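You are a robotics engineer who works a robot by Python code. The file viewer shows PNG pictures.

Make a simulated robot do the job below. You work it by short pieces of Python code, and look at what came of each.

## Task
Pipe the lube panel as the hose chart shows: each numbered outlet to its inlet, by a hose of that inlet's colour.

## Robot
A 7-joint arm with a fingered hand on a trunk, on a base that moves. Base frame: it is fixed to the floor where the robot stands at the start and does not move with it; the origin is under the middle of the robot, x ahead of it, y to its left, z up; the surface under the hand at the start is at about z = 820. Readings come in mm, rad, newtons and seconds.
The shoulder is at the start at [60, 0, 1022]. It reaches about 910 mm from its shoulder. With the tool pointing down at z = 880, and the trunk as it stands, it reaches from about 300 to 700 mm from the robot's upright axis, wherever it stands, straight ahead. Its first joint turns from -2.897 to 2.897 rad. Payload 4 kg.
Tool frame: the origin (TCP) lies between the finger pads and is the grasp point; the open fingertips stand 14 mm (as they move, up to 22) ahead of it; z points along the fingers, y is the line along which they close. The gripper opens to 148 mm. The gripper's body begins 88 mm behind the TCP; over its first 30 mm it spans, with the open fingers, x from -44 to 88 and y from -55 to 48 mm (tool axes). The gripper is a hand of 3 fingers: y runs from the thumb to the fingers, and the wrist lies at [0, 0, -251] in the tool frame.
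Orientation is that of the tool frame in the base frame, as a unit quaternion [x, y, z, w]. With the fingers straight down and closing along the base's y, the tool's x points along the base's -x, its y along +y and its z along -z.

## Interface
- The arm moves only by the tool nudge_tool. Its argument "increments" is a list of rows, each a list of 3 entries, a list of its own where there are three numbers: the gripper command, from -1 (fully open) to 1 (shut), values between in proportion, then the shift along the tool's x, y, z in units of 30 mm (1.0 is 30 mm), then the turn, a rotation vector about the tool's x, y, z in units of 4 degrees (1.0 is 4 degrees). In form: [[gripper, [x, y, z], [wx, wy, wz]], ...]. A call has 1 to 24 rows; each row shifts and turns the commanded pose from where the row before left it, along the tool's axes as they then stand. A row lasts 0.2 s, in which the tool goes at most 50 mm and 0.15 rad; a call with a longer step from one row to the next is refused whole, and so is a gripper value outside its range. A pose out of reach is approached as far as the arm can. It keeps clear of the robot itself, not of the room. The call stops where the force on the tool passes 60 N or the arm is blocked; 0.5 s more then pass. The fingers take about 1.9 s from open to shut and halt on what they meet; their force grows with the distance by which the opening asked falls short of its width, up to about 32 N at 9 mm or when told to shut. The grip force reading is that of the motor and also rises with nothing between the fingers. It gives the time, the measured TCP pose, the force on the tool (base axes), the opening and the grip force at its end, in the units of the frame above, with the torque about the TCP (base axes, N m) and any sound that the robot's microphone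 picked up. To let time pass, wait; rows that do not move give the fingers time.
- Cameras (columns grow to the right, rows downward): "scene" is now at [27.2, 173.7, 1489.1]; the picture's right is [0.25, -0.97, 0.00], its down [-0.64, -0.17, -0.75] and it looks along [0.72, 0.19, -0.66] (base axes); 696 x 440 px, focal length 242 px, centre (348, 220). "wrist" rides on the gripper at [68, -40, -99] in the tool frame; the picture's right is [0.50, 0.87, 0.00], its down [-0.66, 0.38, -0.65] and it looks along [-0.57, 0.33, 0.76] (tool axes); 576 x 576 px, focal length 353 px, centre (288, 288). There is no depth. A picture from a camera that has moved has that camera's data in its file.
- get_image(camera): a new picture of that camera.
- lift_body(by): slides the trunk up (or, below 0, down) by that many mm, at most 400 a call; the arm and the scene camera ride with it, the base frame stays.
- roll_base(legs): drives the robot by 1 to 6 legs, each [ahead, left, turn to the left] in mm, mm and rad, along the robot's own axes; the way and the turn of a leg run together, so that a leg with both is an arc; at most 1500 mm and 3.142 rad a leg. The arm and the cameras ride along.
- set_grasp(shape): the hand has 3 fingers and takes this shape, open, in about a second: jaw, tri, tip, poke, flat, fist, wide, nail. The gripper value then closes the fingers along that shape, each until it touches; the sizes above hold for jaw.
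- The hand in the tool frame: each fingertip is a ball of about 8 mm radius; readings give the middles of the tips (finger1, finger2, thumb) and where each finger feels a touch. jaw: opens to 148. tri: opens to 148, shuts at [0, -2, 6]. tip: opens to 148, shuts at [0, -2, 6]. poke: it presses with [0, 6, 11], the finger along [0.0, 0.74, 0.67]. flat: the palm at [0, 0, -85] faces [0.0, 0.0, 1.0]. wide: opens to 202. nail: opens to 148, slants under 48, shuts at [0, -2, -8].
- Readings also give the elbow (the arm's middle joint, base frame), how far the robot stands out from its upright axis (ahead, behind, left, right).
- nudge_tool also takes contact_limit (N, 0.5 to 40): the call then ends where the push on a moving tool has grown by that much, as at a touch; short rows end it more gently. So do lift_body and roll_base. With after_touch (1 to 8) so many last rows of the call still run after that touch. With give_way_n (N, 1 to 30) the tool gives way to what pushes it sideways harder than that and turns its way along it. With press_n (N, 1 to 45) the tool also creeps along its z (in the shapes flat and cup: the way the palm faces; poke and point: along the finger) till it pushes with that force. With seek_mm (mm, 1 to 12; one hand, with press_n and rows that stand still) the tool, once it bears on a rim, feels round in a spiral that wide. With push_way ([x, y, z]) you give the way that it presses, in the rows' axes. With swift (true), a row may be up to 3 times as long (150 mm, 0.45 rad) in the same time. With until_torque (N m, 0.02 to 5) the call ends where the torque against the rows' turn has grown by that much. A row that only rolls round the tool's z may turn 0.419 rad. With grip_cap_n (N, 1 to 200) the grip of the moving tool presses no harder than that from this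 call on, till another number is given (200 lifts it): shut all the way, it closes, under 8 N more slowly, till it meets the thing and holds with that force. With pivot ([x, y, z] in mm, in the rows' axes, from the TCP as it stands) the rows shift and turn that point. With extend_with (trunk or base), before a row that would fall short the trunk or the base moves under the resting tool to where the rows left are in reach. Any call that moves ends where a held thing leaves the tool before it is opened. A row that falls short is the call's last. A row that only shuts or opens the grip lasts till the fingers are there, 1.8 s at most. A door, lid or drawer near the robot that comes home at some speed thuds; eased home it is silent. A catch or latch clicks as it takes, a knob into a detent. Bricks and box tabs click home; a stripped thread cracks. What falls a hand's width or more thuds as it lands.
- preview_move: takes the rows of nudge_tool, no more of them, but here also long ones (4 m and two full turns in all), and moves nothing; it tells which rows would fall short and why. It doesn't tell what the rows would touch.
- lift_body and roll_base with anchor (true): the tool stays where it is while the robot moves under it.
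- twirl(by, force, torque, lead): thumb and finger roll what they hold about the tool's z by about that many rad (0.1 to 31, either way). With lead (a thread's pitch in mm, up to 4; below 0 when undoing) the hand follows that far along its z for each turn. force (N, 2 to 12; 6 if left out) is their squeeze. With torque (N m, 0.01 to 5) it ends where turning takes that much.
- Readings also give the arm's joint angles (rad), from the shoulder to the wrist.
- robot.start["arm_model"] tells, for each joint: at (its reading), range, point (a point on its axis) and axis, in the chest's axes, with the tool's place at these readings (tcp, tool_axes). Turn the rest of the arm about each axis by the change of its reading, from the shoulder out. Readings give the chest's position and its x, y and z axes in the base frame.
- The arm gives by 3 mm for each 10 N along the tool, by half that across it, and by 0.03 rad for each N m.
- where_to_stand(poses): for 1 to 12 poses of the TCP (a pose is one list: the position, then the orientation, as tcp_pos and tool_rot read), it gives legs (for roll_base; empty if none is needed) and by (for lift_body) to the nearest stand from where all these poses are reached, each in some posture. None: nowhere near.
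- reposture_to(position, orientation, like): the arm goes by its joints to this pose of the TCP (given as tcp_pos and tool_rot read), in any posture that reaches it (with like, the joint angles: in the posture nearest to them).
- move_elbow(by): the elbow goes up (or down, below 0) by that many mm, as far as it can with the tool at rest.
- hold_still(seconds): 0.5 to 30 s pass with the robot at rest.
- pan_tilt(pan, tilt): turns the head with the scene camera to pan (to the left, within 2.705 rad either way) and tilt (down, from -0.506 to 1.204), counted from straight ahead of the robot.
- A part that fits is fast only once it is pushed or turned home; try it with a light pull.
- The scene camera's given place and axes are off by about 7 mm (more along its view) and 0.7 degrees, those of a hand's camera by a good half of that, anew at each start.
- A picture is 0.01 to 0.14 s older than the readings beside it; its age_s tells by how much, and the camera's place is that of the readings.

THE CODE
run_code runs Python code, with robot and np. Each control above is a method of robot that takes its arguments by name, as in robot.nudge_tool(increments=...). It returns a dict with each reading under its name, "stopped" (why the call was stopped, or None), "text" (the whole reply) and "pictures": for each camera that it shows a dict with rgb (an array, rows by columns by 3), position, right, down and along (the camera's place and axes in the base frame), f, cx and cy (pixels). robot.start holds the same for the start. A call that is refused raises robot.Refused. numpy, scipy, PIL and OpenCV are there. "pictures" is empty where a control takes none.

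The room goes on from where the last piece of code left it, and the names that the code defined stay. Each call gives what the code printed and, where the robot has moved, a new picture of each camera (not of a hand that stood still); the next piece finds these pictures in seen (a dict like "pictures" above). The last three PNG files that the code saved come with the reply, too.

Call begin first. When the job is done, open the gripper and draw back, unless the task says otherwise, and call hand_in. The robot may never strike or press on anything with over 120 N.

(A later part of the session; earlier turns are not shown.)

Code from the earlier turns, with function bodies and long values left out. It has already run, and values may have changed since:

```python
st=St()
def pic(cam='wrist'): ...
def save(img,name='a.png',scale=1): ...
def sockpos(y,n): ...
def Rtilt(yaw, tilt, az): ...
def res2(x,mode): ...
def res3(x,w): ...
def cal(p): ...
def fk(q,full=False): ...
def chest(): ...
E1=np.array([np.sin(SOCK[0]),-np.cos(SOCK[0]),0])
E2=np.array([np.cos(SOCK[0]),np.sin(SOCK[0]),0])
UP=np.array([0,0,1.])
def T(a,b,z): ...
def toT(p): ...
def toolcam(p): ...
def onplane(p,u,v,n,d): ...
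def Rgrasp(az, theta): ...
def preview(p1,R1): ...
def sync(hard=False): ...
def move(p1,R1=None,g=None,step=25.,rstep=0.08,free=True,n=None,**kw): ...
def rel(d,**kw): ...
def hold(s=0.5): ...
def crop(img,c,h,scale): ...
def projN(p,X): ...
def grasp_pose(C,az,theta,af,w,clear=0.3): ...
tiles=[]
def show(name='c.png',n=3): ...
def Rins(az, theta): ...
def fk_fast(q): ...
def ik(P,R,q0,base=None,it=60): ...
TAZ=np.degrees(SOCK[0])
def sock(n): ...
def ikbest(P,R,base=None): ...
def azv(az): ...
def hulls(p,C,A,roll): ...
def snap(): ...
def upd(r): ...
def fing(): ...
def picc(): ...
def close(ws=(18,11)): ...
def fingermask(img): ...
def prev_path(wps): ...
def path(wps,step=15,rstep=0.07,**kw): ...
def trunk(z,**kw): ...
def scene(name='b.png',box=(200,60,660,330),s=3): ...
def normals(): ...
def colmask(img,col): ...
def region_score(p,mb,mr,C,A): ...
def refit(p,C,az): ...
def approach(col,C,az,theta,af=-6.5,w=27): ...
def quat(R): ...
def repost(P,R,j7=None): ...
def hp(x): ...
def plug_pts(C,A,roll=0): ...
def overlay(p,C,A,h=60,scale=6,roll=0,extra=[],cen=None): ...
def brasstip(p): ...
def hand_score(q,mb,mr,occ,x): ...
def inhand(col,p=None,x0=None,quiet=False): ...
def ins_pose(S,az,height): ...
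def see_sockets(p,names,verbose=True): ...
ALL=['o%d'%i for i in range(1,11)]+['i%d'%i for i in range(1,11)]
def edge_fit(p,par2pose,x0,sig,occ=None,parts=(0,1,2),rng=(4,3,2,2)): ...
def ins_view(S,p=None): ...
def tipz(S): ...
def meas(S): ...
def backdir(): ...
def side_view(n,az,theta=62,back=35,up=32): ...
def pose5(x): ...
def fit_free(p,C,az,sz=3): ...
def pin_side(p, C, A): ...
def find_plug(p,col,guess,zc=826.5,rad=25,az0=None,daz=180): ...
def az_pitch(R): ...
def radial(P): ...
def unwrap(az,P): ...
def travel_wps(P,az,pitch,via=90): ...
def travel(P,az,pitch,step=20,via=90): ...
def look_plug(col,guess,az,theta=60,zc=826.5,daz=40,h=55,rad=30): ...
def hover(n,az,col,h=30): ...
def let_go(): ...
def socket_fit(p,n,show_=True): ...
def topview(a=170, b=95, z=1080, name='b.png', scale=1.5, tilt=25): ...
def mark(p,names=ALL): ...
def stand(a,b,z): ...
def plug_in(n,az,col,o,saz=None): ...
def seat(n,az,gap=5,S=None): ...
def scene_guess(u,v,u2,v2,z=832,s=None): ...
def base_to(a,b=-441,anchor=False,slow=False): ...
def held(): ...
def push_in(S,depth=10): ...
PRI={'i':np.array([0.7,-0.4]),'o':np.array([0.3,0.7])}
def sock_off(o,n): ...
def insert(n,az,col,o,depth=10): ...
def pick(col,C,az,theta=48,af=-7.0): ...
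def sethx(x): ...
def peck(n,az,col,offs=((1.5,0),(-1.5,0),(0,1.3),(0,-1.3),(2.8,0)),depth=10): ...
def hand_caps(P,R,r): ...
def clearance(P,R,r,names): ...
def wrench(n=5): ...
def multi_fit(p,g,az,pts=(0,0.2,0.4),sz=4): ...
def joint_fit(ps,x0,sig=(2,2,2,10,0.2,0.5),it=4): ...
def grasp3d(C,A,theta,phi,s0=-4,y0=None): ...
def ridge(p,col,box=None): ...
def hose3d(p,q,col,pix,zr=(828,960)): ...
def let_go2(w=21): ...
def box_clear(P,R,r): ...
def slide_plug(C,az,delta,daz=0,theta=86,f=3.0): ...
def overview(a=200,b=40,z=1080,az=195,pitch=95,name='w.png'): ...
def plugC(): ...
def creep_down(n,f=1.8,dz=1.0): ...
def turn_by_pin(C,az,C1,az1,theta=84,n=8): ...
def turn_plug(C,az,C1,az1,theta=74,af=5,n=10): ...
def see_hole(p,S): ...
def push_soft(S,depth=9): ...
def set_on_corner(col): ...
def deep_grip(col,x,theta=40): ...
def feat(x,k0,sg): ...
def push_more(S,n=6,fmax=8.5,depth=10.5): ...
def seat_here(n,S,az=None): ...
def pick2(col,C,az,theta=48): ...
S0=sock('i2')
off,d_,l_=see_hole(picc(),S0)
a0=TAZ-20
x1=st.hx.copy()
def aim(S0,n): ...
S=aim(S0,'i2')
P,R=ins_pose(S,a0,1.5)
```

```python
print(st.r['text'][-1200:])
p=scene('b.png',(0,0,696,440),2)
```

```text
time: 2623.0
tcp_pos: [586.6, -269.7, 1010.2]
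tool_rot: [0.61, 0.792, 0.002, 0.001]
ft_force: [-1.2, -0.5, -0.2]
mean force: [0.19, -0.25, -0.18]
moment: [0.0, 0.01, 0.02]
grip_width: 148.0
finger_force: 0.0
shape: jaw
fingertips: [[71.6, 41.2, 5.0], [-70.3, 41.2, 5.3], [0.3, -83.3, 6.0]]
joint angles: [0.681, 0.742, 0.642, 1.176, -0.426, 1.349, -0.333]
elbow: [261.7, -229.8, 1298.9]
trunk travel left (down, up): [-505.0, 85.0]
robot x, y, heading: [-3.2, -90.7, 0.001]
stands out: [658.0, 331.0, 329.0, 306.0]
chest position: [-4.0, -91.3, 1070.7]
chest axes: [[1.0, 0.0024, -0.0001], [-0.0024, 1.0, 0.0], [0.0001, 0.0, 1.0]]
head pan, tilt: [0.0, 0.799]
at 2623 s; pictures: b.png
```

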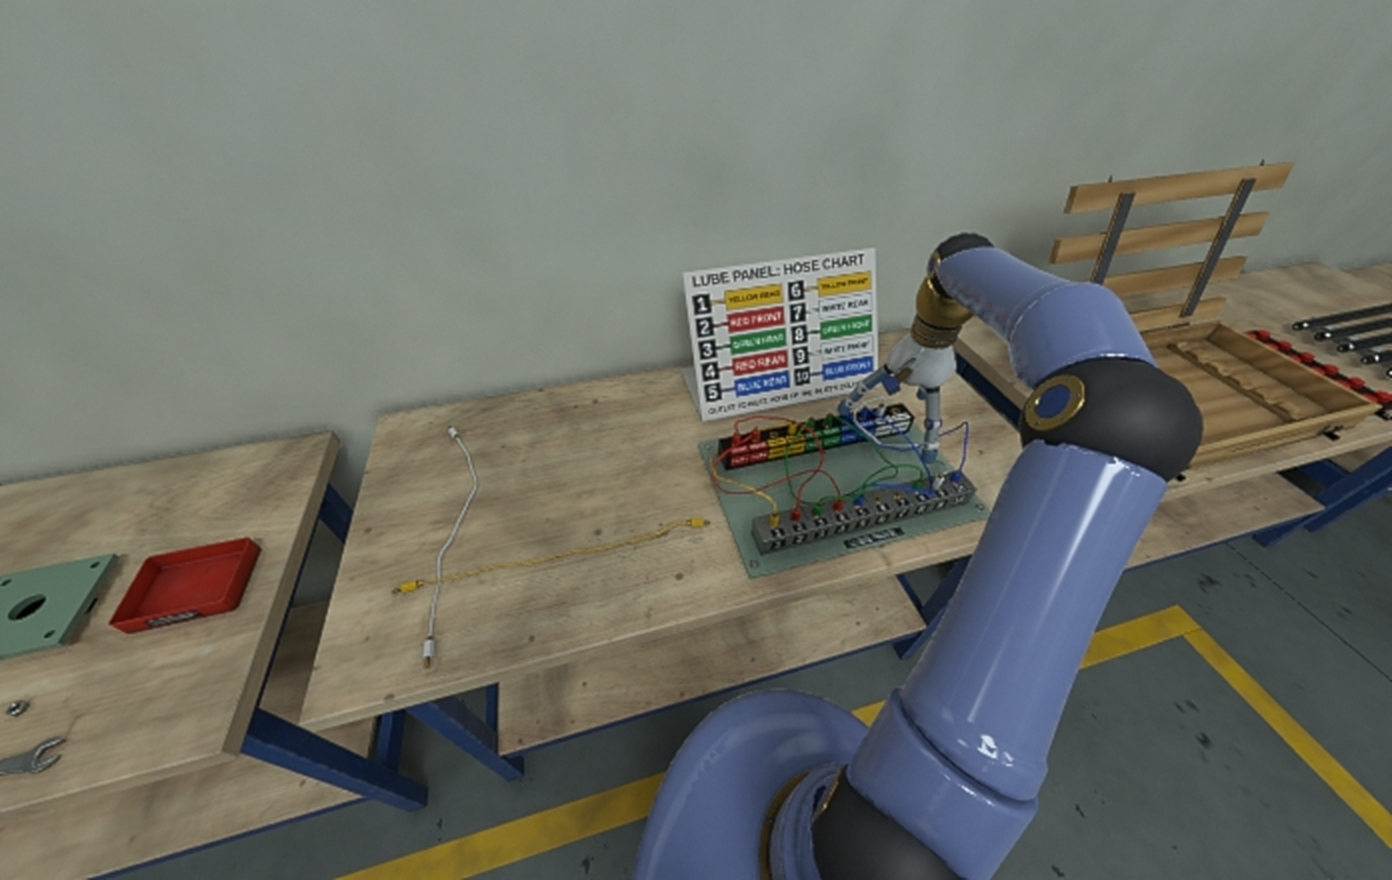

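```python
move(T(190,40,1070),step=15)
base_to(-520,-455)
p=overview(-520,60,1000,az=150,pitch=88)
```

```text
base [-521.12 -453.82] -0.001 tcp [-214.65   52.22 1071.3 ] q [0.677, 0.634, 0.661, 1.168, -0.374, 1.454, -0.328]
at [-519.85   60.22  999.88] q [0.164, 0.449, 0.604, 1.667, -0.246, 1.136, 1.023] w 148.0 F 0.0 ft [-0.6, -0.3, 1.0]
at 2634 s; pictures: scene, wrist, w.png
```

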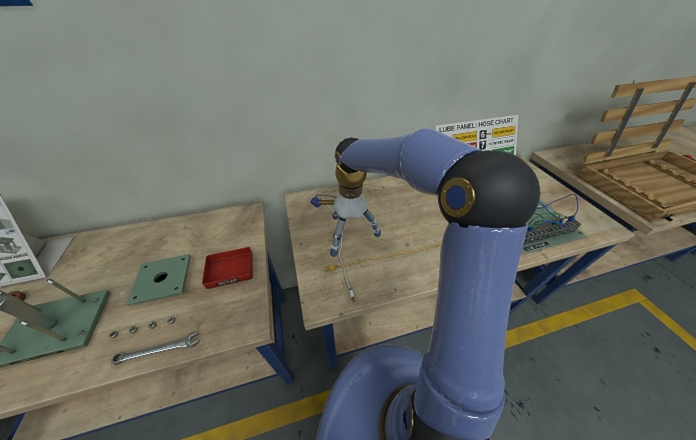

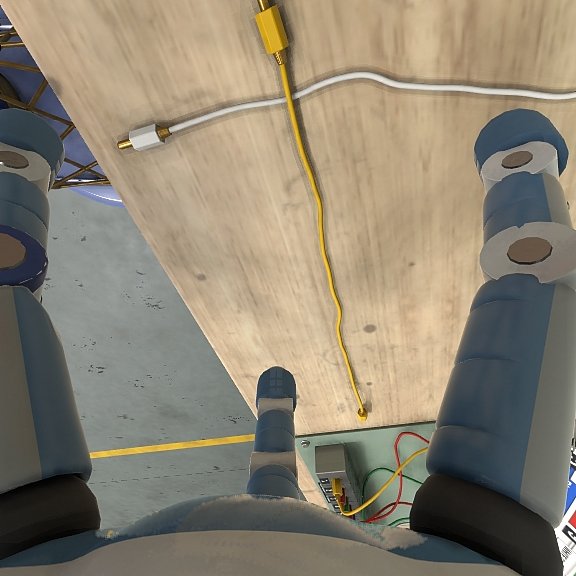

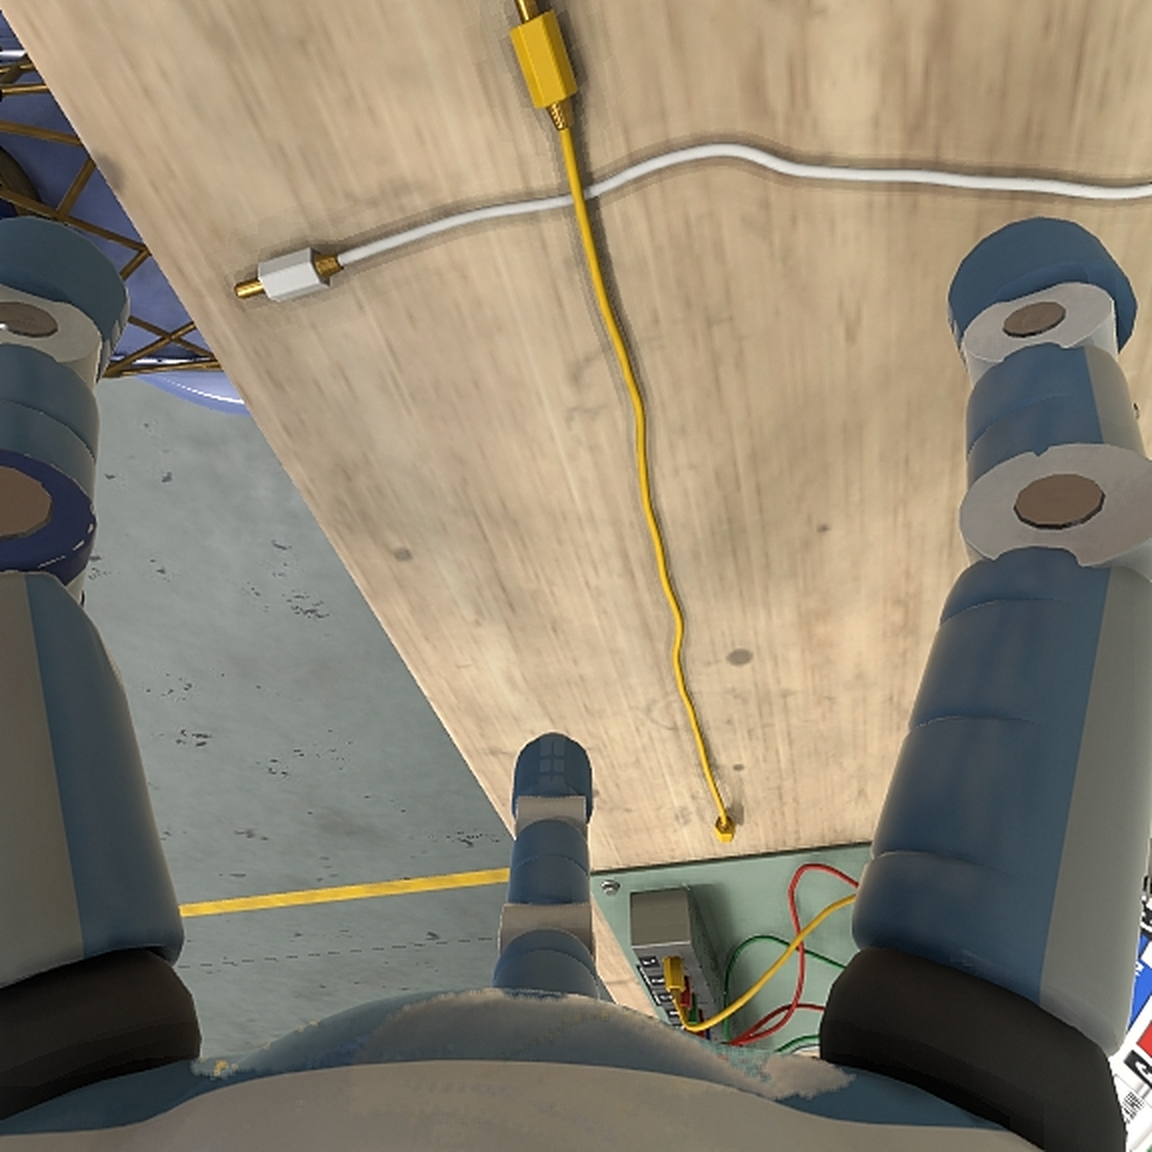

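```python
g,az=scene_guess(272,30,283,66,z=826.5,s=p)
wn,azwn=scene_guess(145,137,170,130,z=826.5,s=p)
tiles.clear()
C,az=look_plug('y',g,az,theta=58)
show()
```

```text
guess [-579.24   67.23  826.5 ] 109.39943432483149
guess [-541.81  -45.32  826.5 ] 194.55010062583628
at [-571.17   68.36 1020.22] q [0.213, 0.463, 0.595, 1.623, 0.11, 1.133, 1.515] w 148.0 F 0.1 ft [0.2, -0.6, 0.4]
at [-571.2    67.6   881.48] q [0.307, 0.756, 0.595, 1.752, 0.213, 0.838, 1.251] w 148.0 F 0.2 ft [0.3, 0.4, 0.3]
plug y T [-579.96   67.52  826.5 ] az 110.8 score 0.89 pin 1.00/0.20 edge 0.24 n 135
at 2643 s; pictures: scene, wrist, c.png
```

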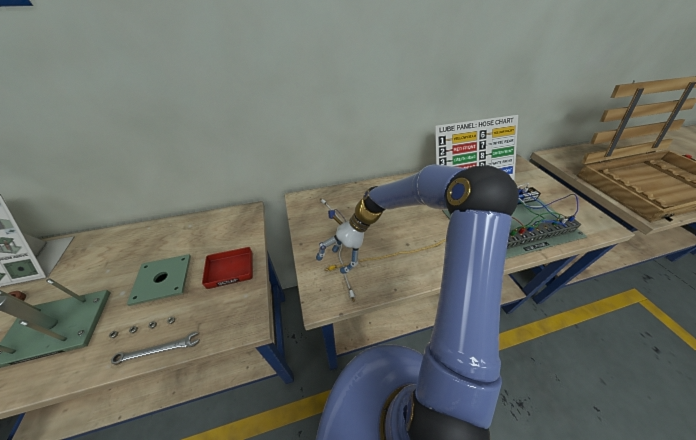

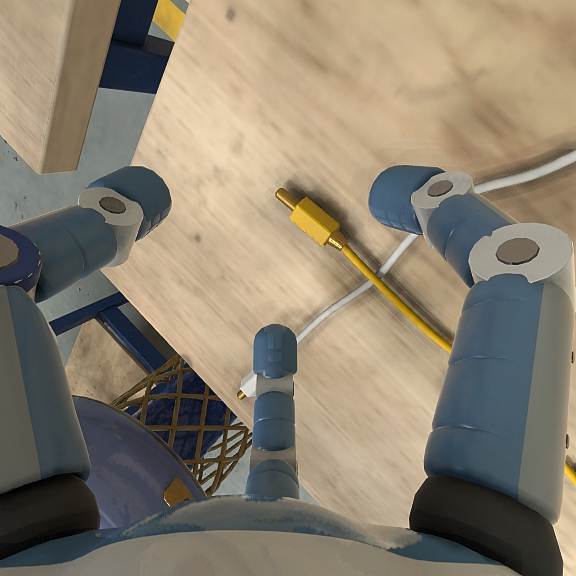

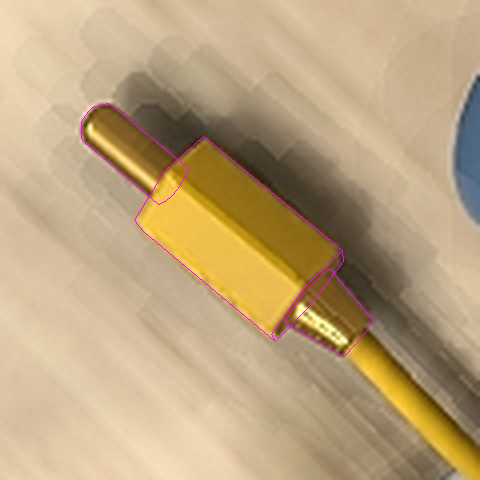

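```python
pick2('y',C,az,48); show()
```

```text
at [-575.6    67.76  862.08] q [0.403, 0.915, 0.672, 1.705, 0.246, 0.871, 1.124] w 26.0 F 0.1 ft [-0.4, 0.4, -0.1]
  refit [-0.07 -0.54  0.  ] daz 0.3 edge 0.22 n 132
STOPPED: stopped in row 7: the force on the tool changed by as much as was asked; the commanded pose now lies on the ro
  contact dz 0.5 [[11.1, 11.6, 15.0], [-10.7, 11.6, 14.8], None]
  w 5.8 F 5.3 [[11.9, 5.5, 4.9], [-12.0, 5.0, 4.8], [0.0, -6.6, 6.0]] touch [[6.6, 7.7, 7.6], [-7.3, 8.1, 6.8], [0.2, -2.8, 11.4]] ft [0.1, 0.0, 3.8] [389.3, 496.3, 838.4]
  w 4.8 F 12.0 [[11.2, 4.4, 4.8], [-10.1, 5.2, 5.4], [0.4, -2.7, 3.6]] touch [[6.7, 6.5, 10.3], [-5.7, 5.9, 8.7], None] ft [0.0, -0.5, -0.8] [390.3, 496.5, 851.6]
inhand [ 0.09  5.52 14.91 47.44 -0.11  0.09] tip [  0.04 -12.89  31.82] edge 0.28 n 77 fingers s -6.1 h 7.7
at 2659 s; pictures: scene, wrist, c.png
```

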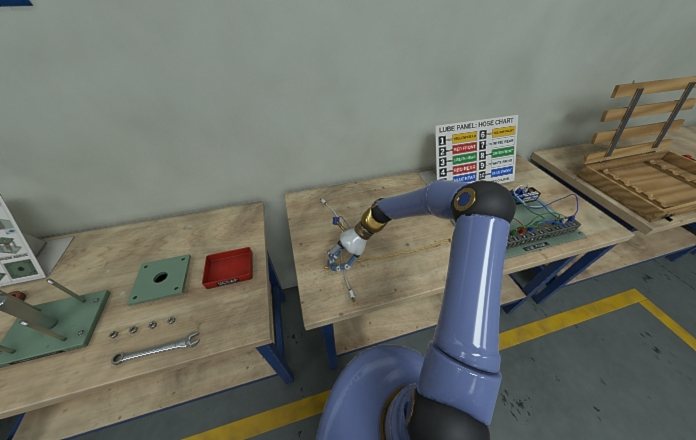

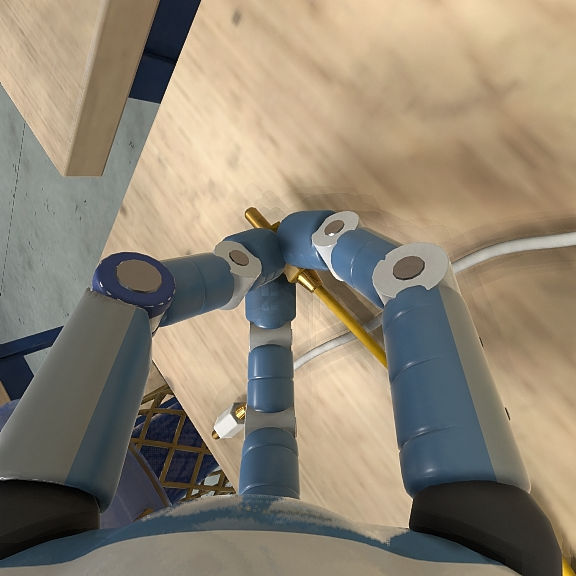

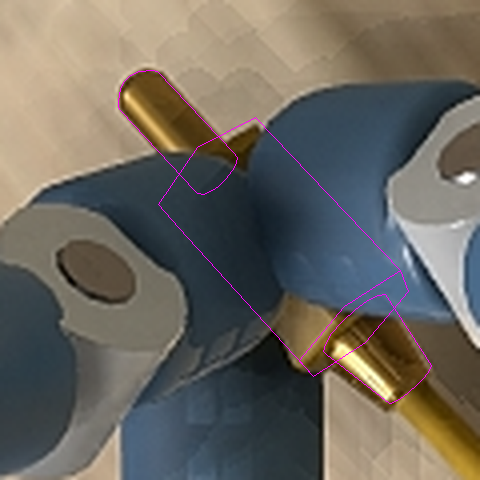

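```python
path([(T(-555,68,900),st.cR),(T(-480,75,960),Rgrasp(115,70))],step=10); hold(); sync()
inhand('y',x0=st.hx); fing(); show()
p=scene('b.png',(250,120,650,340),3)
```

```text
at [-479.84   75.02  960.24] q [0.328, 0.604, 0.539, 1.592, 0.04, 1.121, 1.255] w 4.9 F 11.8 ft [-0.7, -0.1, -0.2]
inhand [ 0.29  5.45 13.75 47.44  0.38 -0.07] tip [  0.46 -12.96  30.66] edge 0.05 n 66 fingers s -5.4 h 6.8
  w 4.9 F 12.2 [[11.2, 4.4, 4.8], [-10.1, 5.2, 5.4], [0.2, -3.1, 3.2]] touch [[6.9, 6.8, 9.8], [-6.6, 6.4, 10.2], None] ft [0.8, 0.9, 0.3] [422.5, 406.5, 961.1]
at 2664 s; pictures: scene, wrist, c.png, b.png
```

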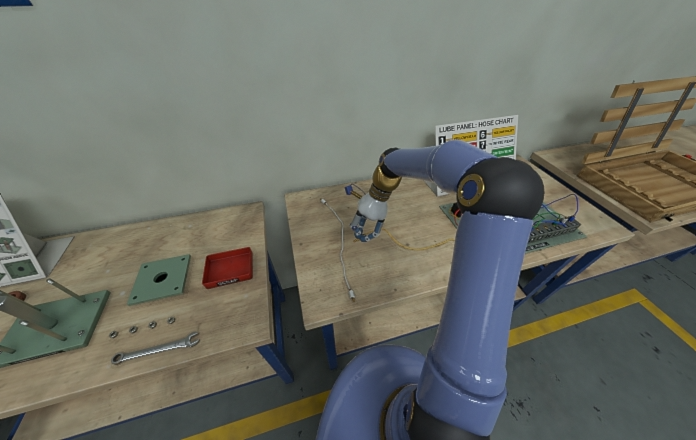

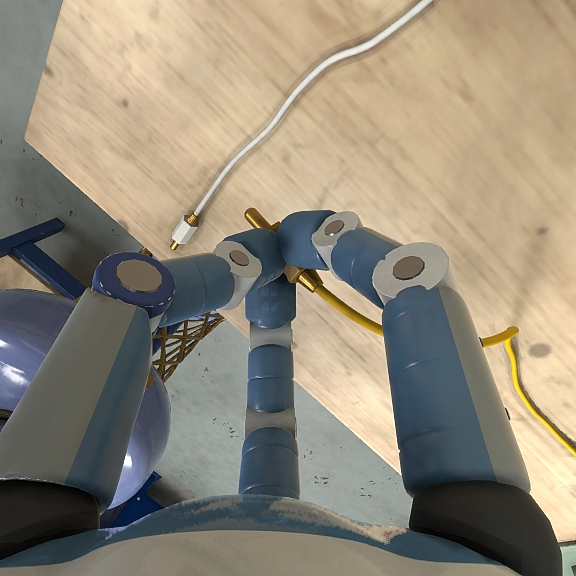

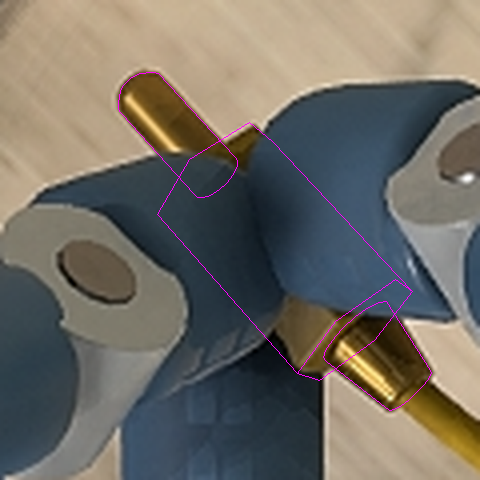

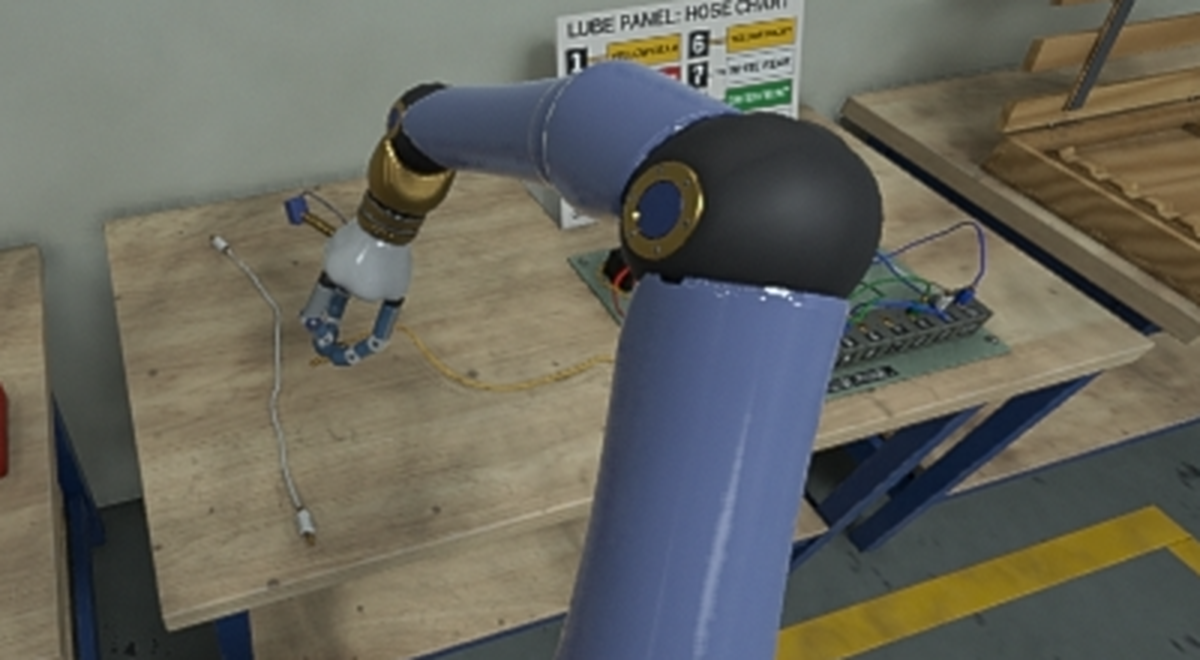

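```python
path([(T(-420,140,1000),Rgrasp(150,105))],step=10); held()
base_to(-360,-441); held()
path([(T(-230,175,1020),Rgrasp(182,130))],step=10); held()
base_to(-194,-441); held(); hold(); sync()
inhand('y',x0=st.hx); fing(); show()
p=scene('b.png',(150,120,550,340),3)
```

```text
at [-420.27  140.04 1000.14] q [0.148, 0.52, 0.487, 1.548, -0.51, 0.993, 1.038] w 4.9 F 11.8 ft [0.4, -0.3, -0.2]
base [-358.43 -445.14] -0.001 tcp [-261.59  152.79  999.3 ] q [0.15, 0.518, 0.487, 1.552, -0.51, 0.99, 1.04]
at [-229.57  174.43 1020.8 ] q [0.349, 0.326, 0.51, 1.934, -0.721, 0.283, 0.681] w 4.9 F 12.2 ft [0.4, 0.5, -0.6]
base [-195.53 -443.9 ] 0.0 tcp [ -66.51  177.88 1022.3 ] q [0.349, 0.326, 0.51, 1.934, -0.721, 0.283, 0.681]
inhand [ 0.18  5.38 13.88 48.43 -0.16  0.21] tip [  0.11 -13.32  30.47] edge 0.23 n 68 fingers s -5.4 h 7.0
  w 4.9 F 11.7 [[11.2, 4.4, 4.8], [-10.1, 5.2, 5.4], [-0.9, -1.6, 2.9]] touch [[6.0, 6.1, 9.6], [-6.0, 6.1, 9.9], None] ft [0.1, 0.3, -0.7] [632.3, 36.1, 1022.3]
at 2675 s; pictures: scene, wrist, c.png, b.png
```

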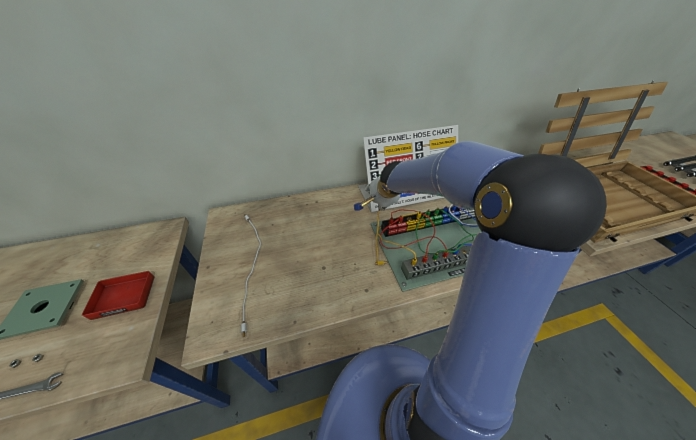

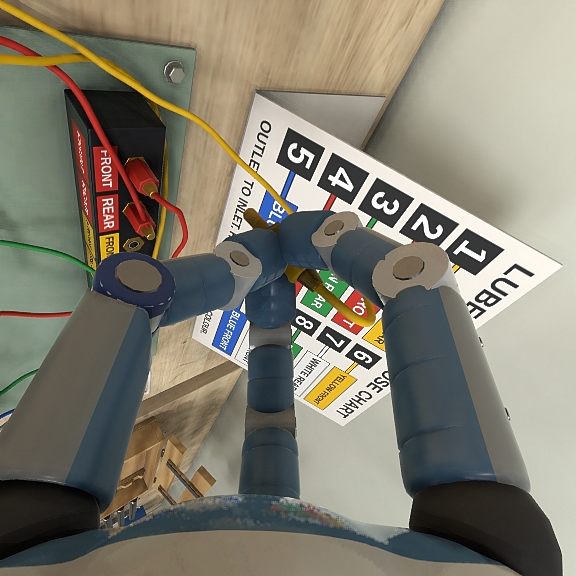

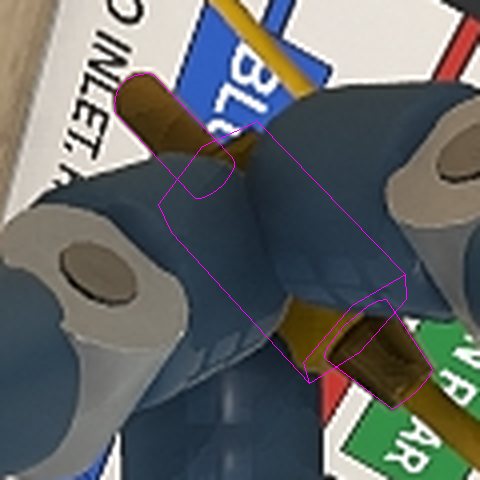

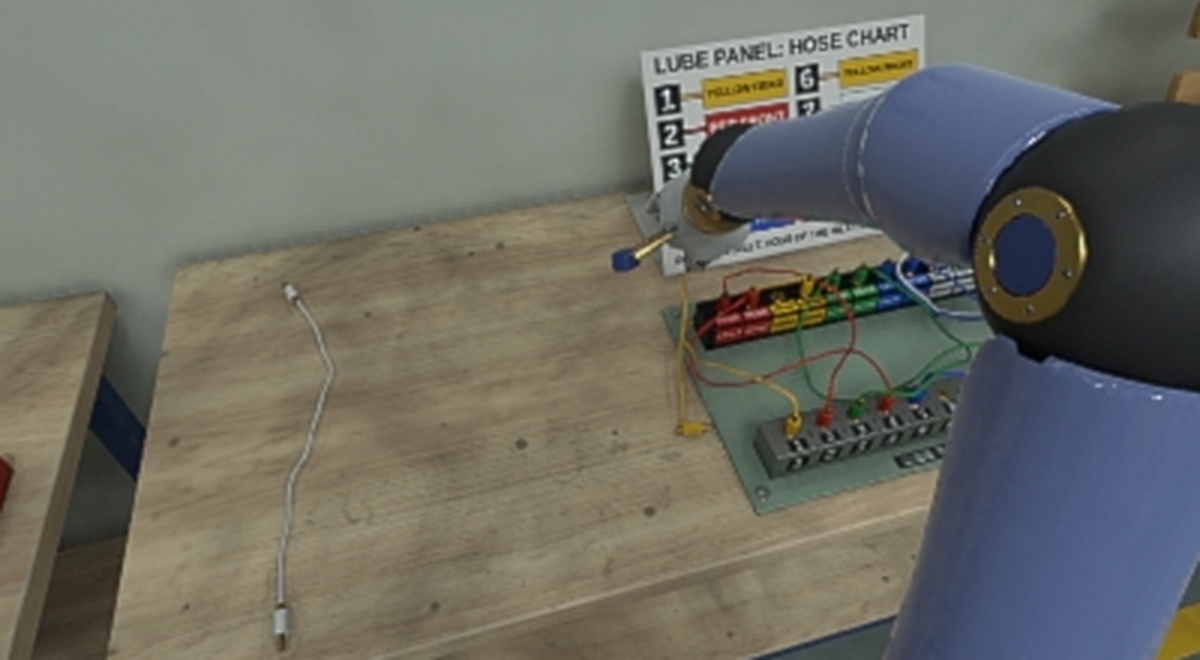

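```python
S0=sock('i3')
for az in (TAZ-20,TAZ-10,TAZ):
    P,R=ins_pose(S0,az,-9); print(az,clearance(P,R,st.r,['i2','i4']),box_clear(P,R,st.r),ikbest(P,R)[1:])
P,R=ins_pose(S0,TAZ-10,80)
path([(T(10,188,1000),R),(P,R)],step=8); held(); hold(); sync()
p=picc(); save(p['rgb'],'w.png',2)
s=scene('b.png',(330,170,530,300),6)
```

```text
Traceback (most recent call last):
  File "code217", line 4, in <module>
    P,R=ins_pose(S0,az,-9); print(az,clearance(P,R,st.r,['i2','i4']),box_clear(P,R,st.r),ikbest(P,R)[1:])
                                     ~~~~~~~~~^^^^^^^^^^^^^^^^^^^^^^
  File "code101", line 15, in clearance
    for a,b,rr in hand_caps(P,R,r):
                  ~~~~~~~~~^^^^^^^
  File "code101", line 7, in hand_caps
    u=azv(an); pts=[u*r+UP*6,u*(r+13)-UP*11.5,u*(42+0.4*r)-UP*40,u*40-UP*85]
                    ~^~
TypeError: unsupported operand type(s) for *: 'float' and 'dict'
at 2675 s; pictures: none, as the robot has not moved
```

```python
for az in (TAZ-20,TAZ-10,TAZ):
    P,R=ins_pose(S0,az,-9); print(az,clearance(P,R,11.5,['i2','i4']),box_clear(P,R,11.5),ikbest(P,R)[1:])
P,R=ins_pose(S0,TAZ-10,80)
path([(T(10,188,1000),R),(P,R)],step=8); held(); hold(); sync()
p=picc(); save(p['rgb'],'w.png',2)
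s=scene('b.png',(330,170,530,300),6)
```

```text
-4.439992284709167 {'i2': 3.8, 'i4': 14.7} -0.4 (0, 0.59)
5.560007715290833 {'i2': 6.9, 'i4': 12.1} -0.4 (0, 0.63)
15.560007715290833 {'i2': 9.8, 'i4': 9.4} -0.4 (0, 0.69)
at [ 74.05 176.62 979.01] q [0.752, 0.545, 0.606, 1.908, -0.967, -0.031, 0.539] w 4.9 F 12.1 ft [0.4, -0.5, -0.2]
at 2681 s; pictures: scene, wrist, w.png, b.png
```

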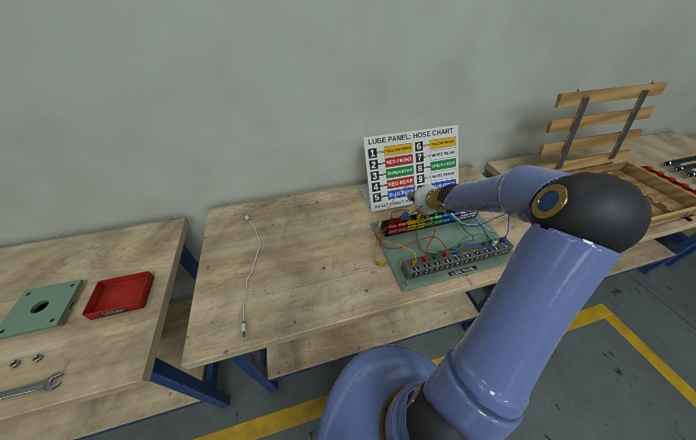

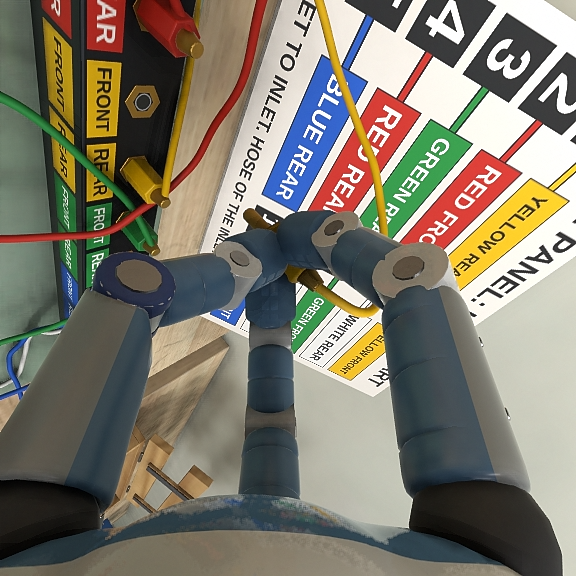

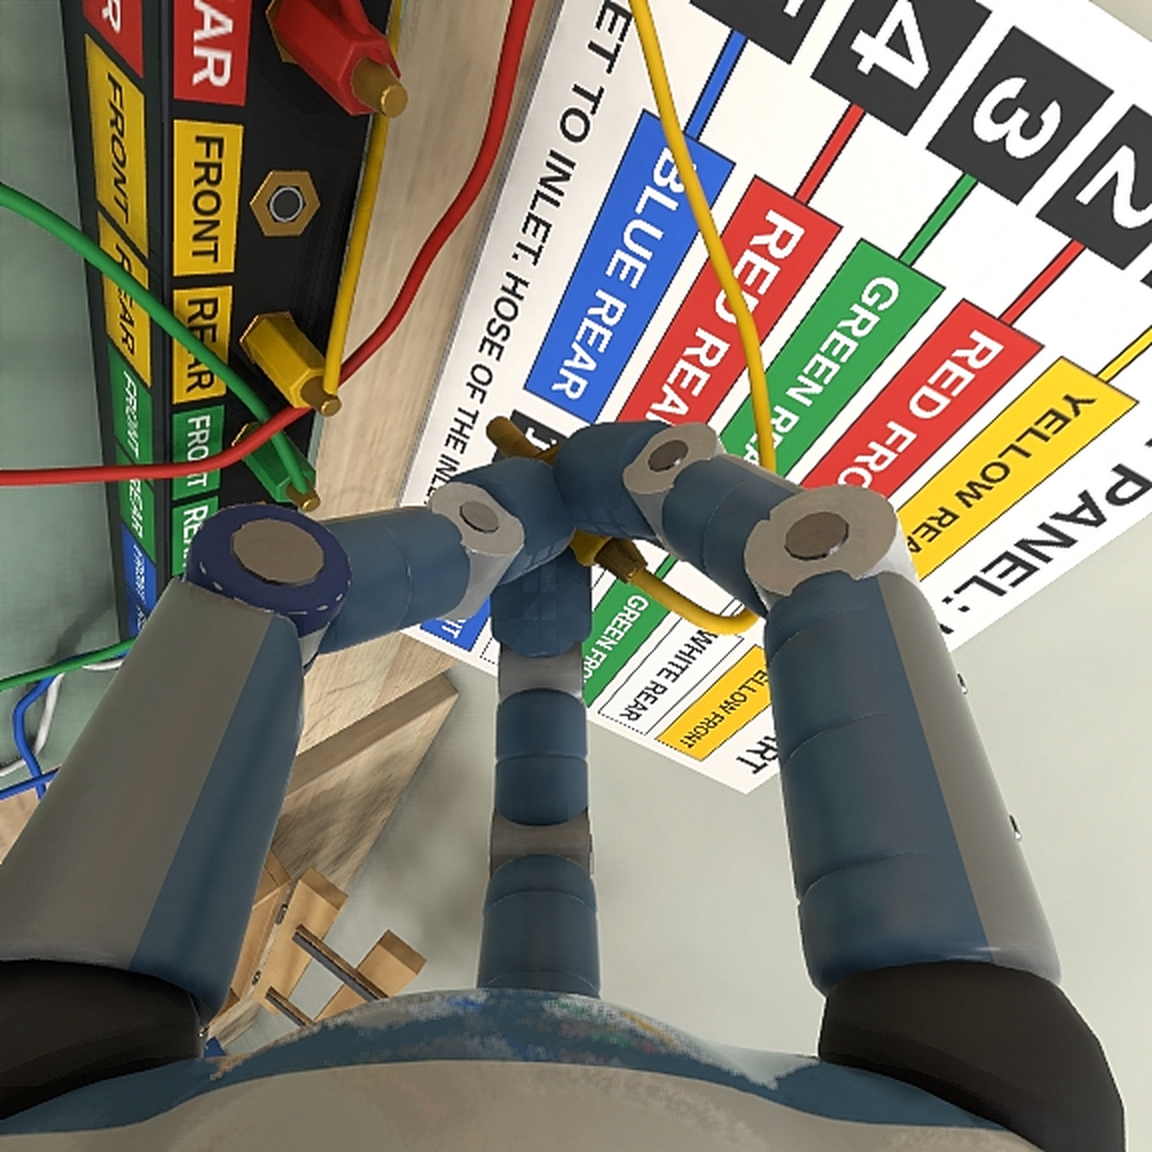

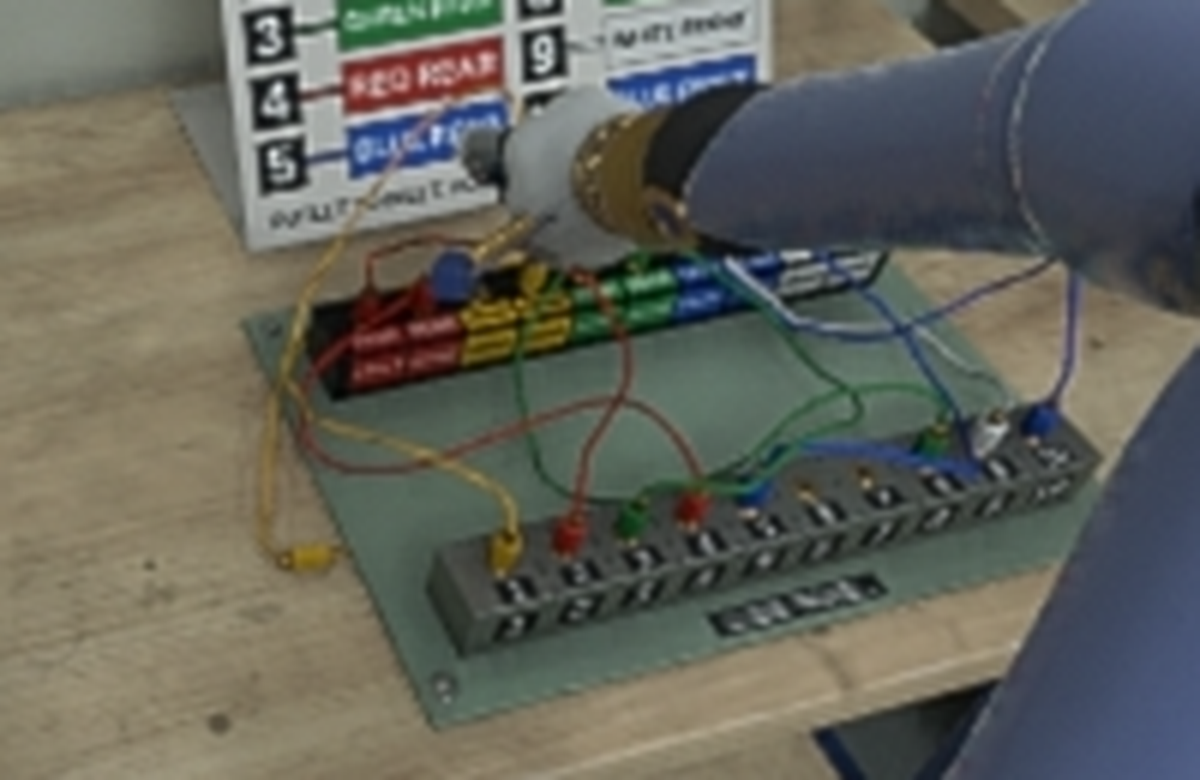

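```python
az=TAZ-6
P,R=ins_pose(S0,az,30); path([(P,R)],step=8); hold(); sync()
inhand('y',x0=st.hx); o=see_sockets(picc(),ALL)
P,R=ins_pose(S0,az,8); move(P,R,step=4); hold(); sync()
inhand('y',x0=st.hx); fing()
P,R=ins_pose(S0,az,7); move(P,R,step=2); hold(); sync()
S=aim(S0,'i3'); print('S-S0',toT(S)-toT(S0)); st.S=S
show()
```

```text
at [ 74.52 176.38 929.  ] q [0.653, 0.632, 0.45, 1.911, -0.949, -0.171, 0.456] w 4.8 F 11.7 ft [-0.2, 0.7, 0.5]
inhand [ 0.23  5.57 13.7  50.06  0.42  0.25] tip [  0.41 -13.59  29.75] edge 0.25 n 70 fingers s -4.9 h 7.1
sockets {'i3': [1.5, 1.75]}
inhand [ 0.4   5.85 13.56 51.25  1.03  0.18] tip [  0.85 -13.64  29.21] edge 0.23 n 66 fingers s -4.5 h 7.3
  w 4.8 F 11.5 [[11.2, 4.4, 4.8], [-10.1, 5.2, 5.4], [-0.9, -1.6, 2.9]] touch [[6.2, 5.7, 9.4], [-5.4, 6.4, 9.9], None] ft [0.3, 0.3, 0.1] [668.7, -102.3, 905.7]
  hole corr 0.79  a 1.00 b 1.00  along 1.40 lateral -0.18
S-S0 [0.72 0.64 0.  ]
at 2686 s; pictures: scene, wrist, c.png
```

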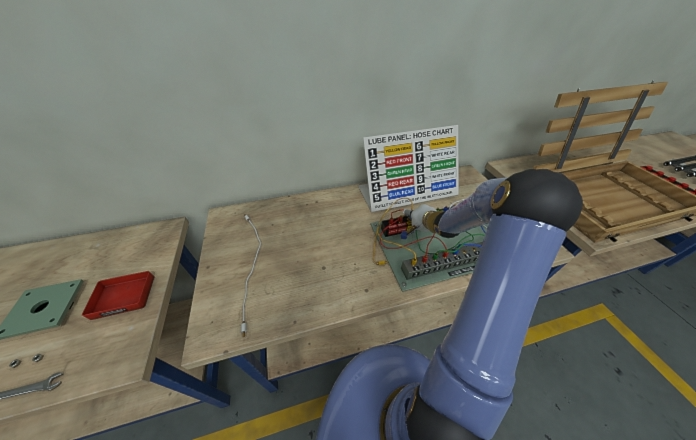

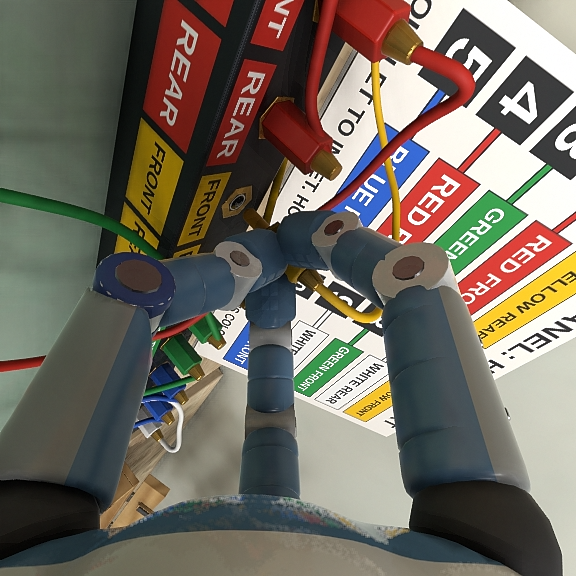

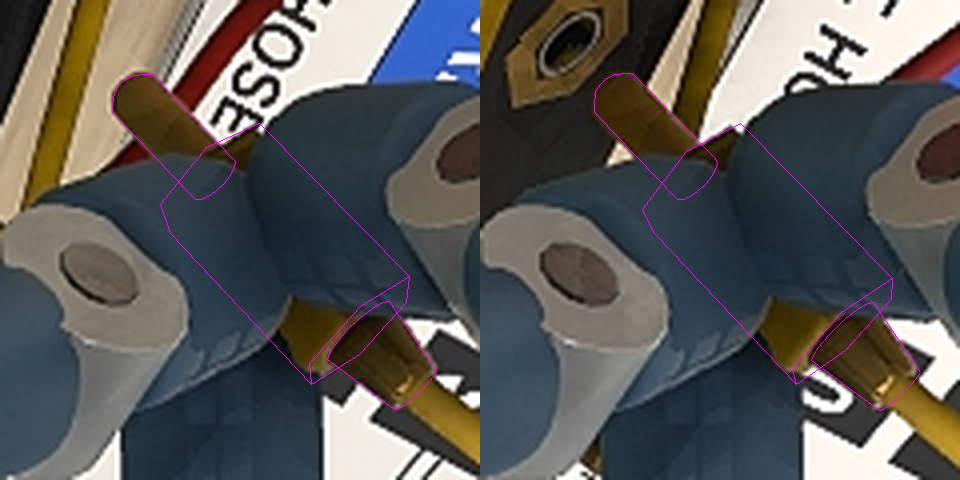

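```python
P,R=ins_pose(S,az,1.5); move(P,R,step=2); hold(); sync(); ins_view(S)
d,F=push_soft(S); ins_view(S); fing(); show()
```

```text
-0.0/-0.0;  1.1/0.4;  2.4/0.6;  3.3/1.6;  4.0/3.3;  5.1/4.0;  6.8/2.8;  7.6/4.3;  8.5/5.4;  9.4/6.4;[-0.97, 0.13, 6.36]
  w 4.9 F 12.2 [[10.5, 5.3, 5.3], [-9.8, 5.0, 5.5], [-0.9, -1.6, 2.9]] touch [[6.2, 6.8, 9.8], [-6.7, 7.3, 10.6], None] ft [-1.1, 0.6, 6.7] [668.1, -100.9, 890.0]
at 2697 s; pictures: scene, wrist, c.png
```

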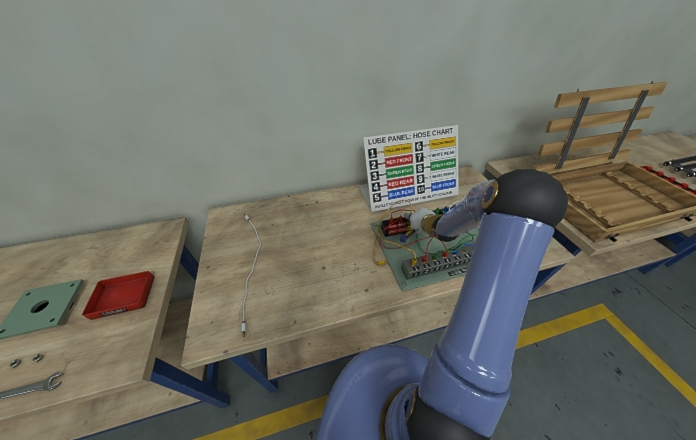

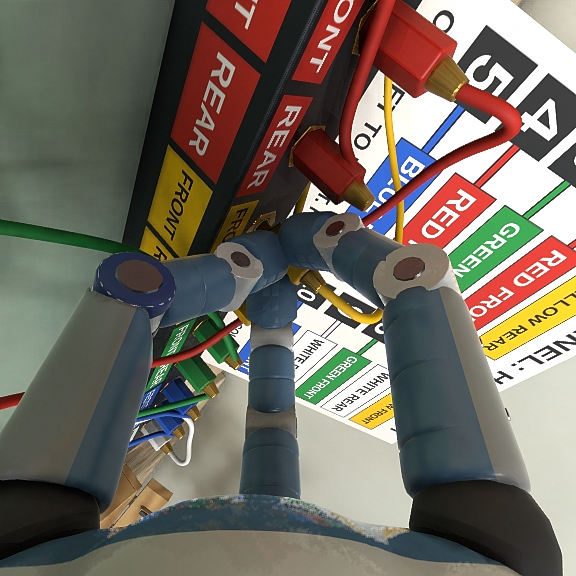

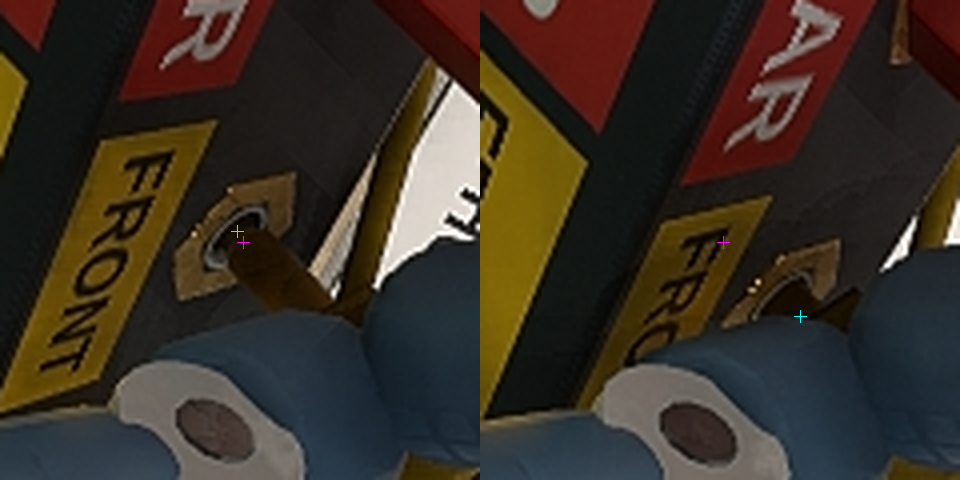

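```python
let_go(); hold(); sync(); p=picc(); save(p['rgb'],'w.png',2)
```

```text
at 2701 s; pictures: scene, wrist, w.png
```

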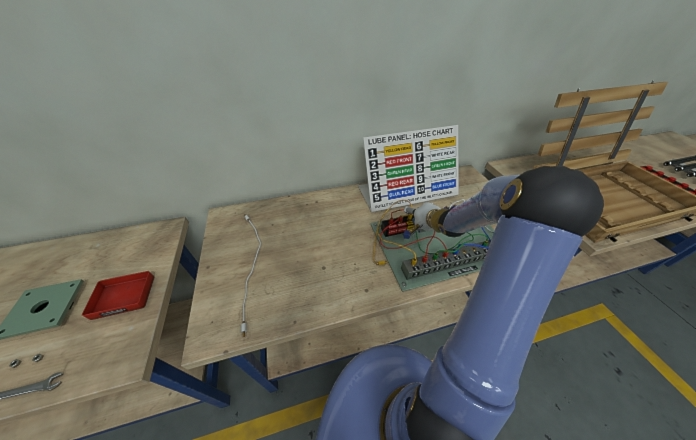

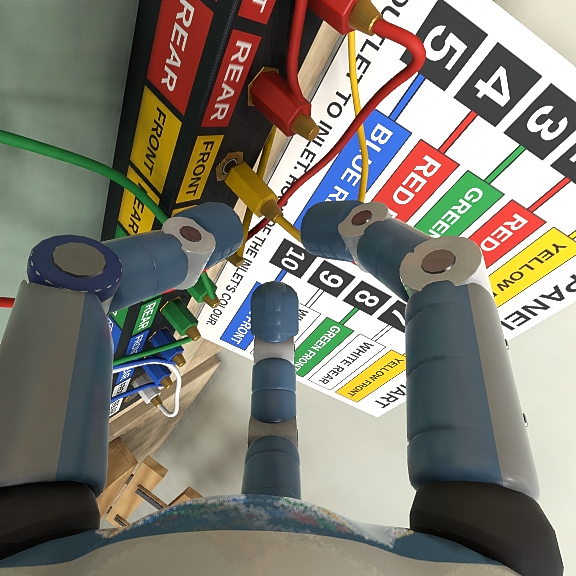

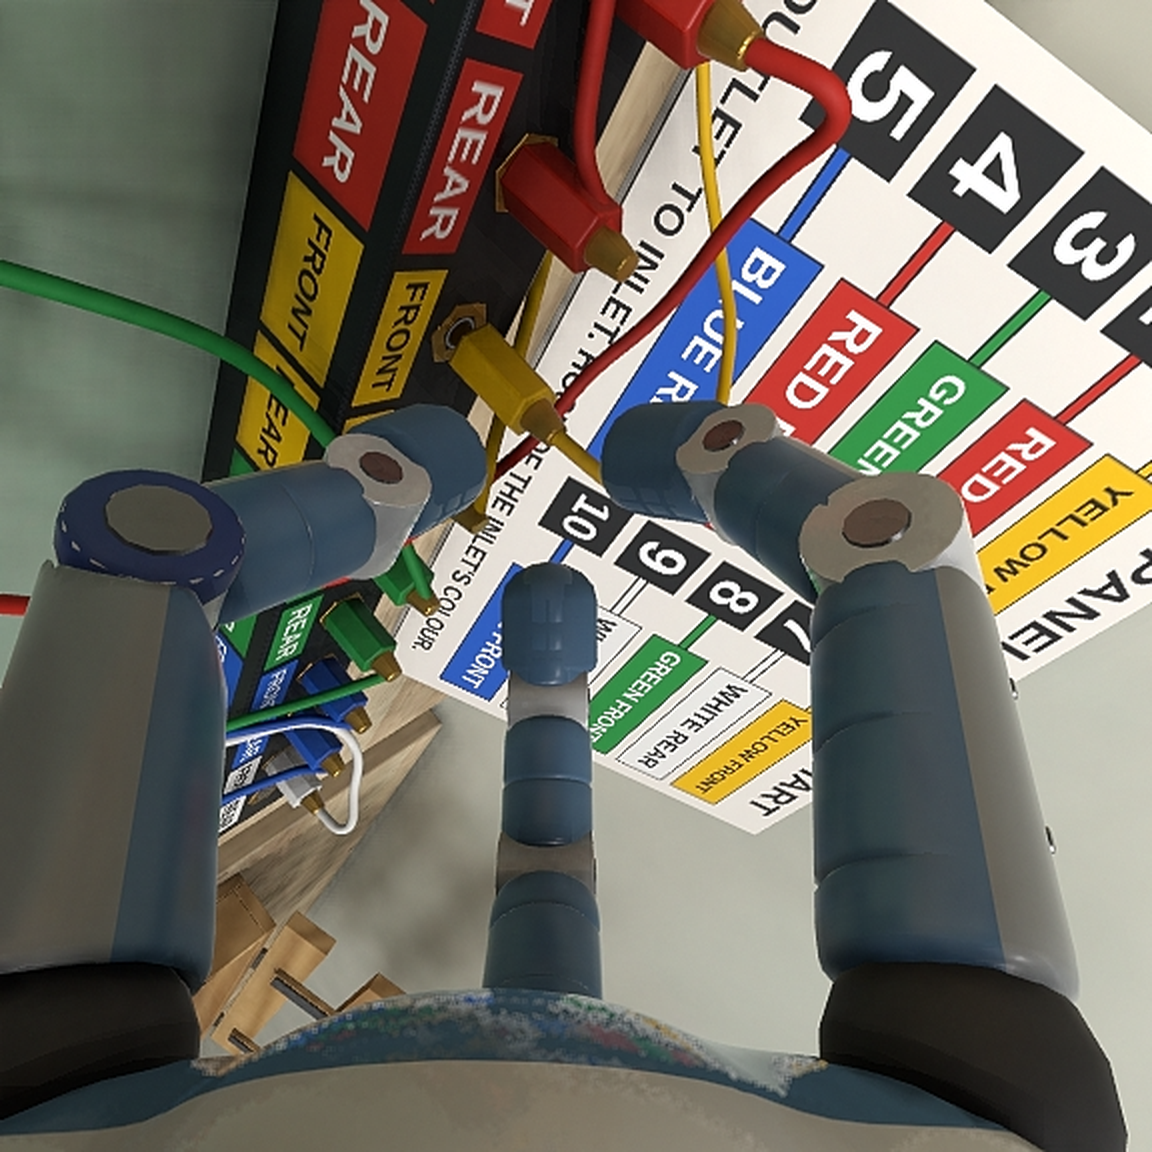

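```python
seat('i3',TAZ,S=S); show()
s=scene('b.png',(330,170,530,300),6)
```

```text
at [ 76.41 191.03 943.89] q [0.463, 1.145, 0.97, 0.763, -0.852, 1.513, -0.127] w 25.3 F 0.0 ft [-0.7, 0.8, 0.3]
  >> heard: snap
  seat i3 43.7/3 42.8/6 41.8/6 40.7/7 40.5/10 37.8/11 36.1/9* 34.7/11 34.5/14 34.4/17 34.3/20 34.0/23 [0.55, -0.94, 23.39] w 4.5 tips z 5.4
at 2724 s; pictures: scene, wrist, c.png, b.png
```

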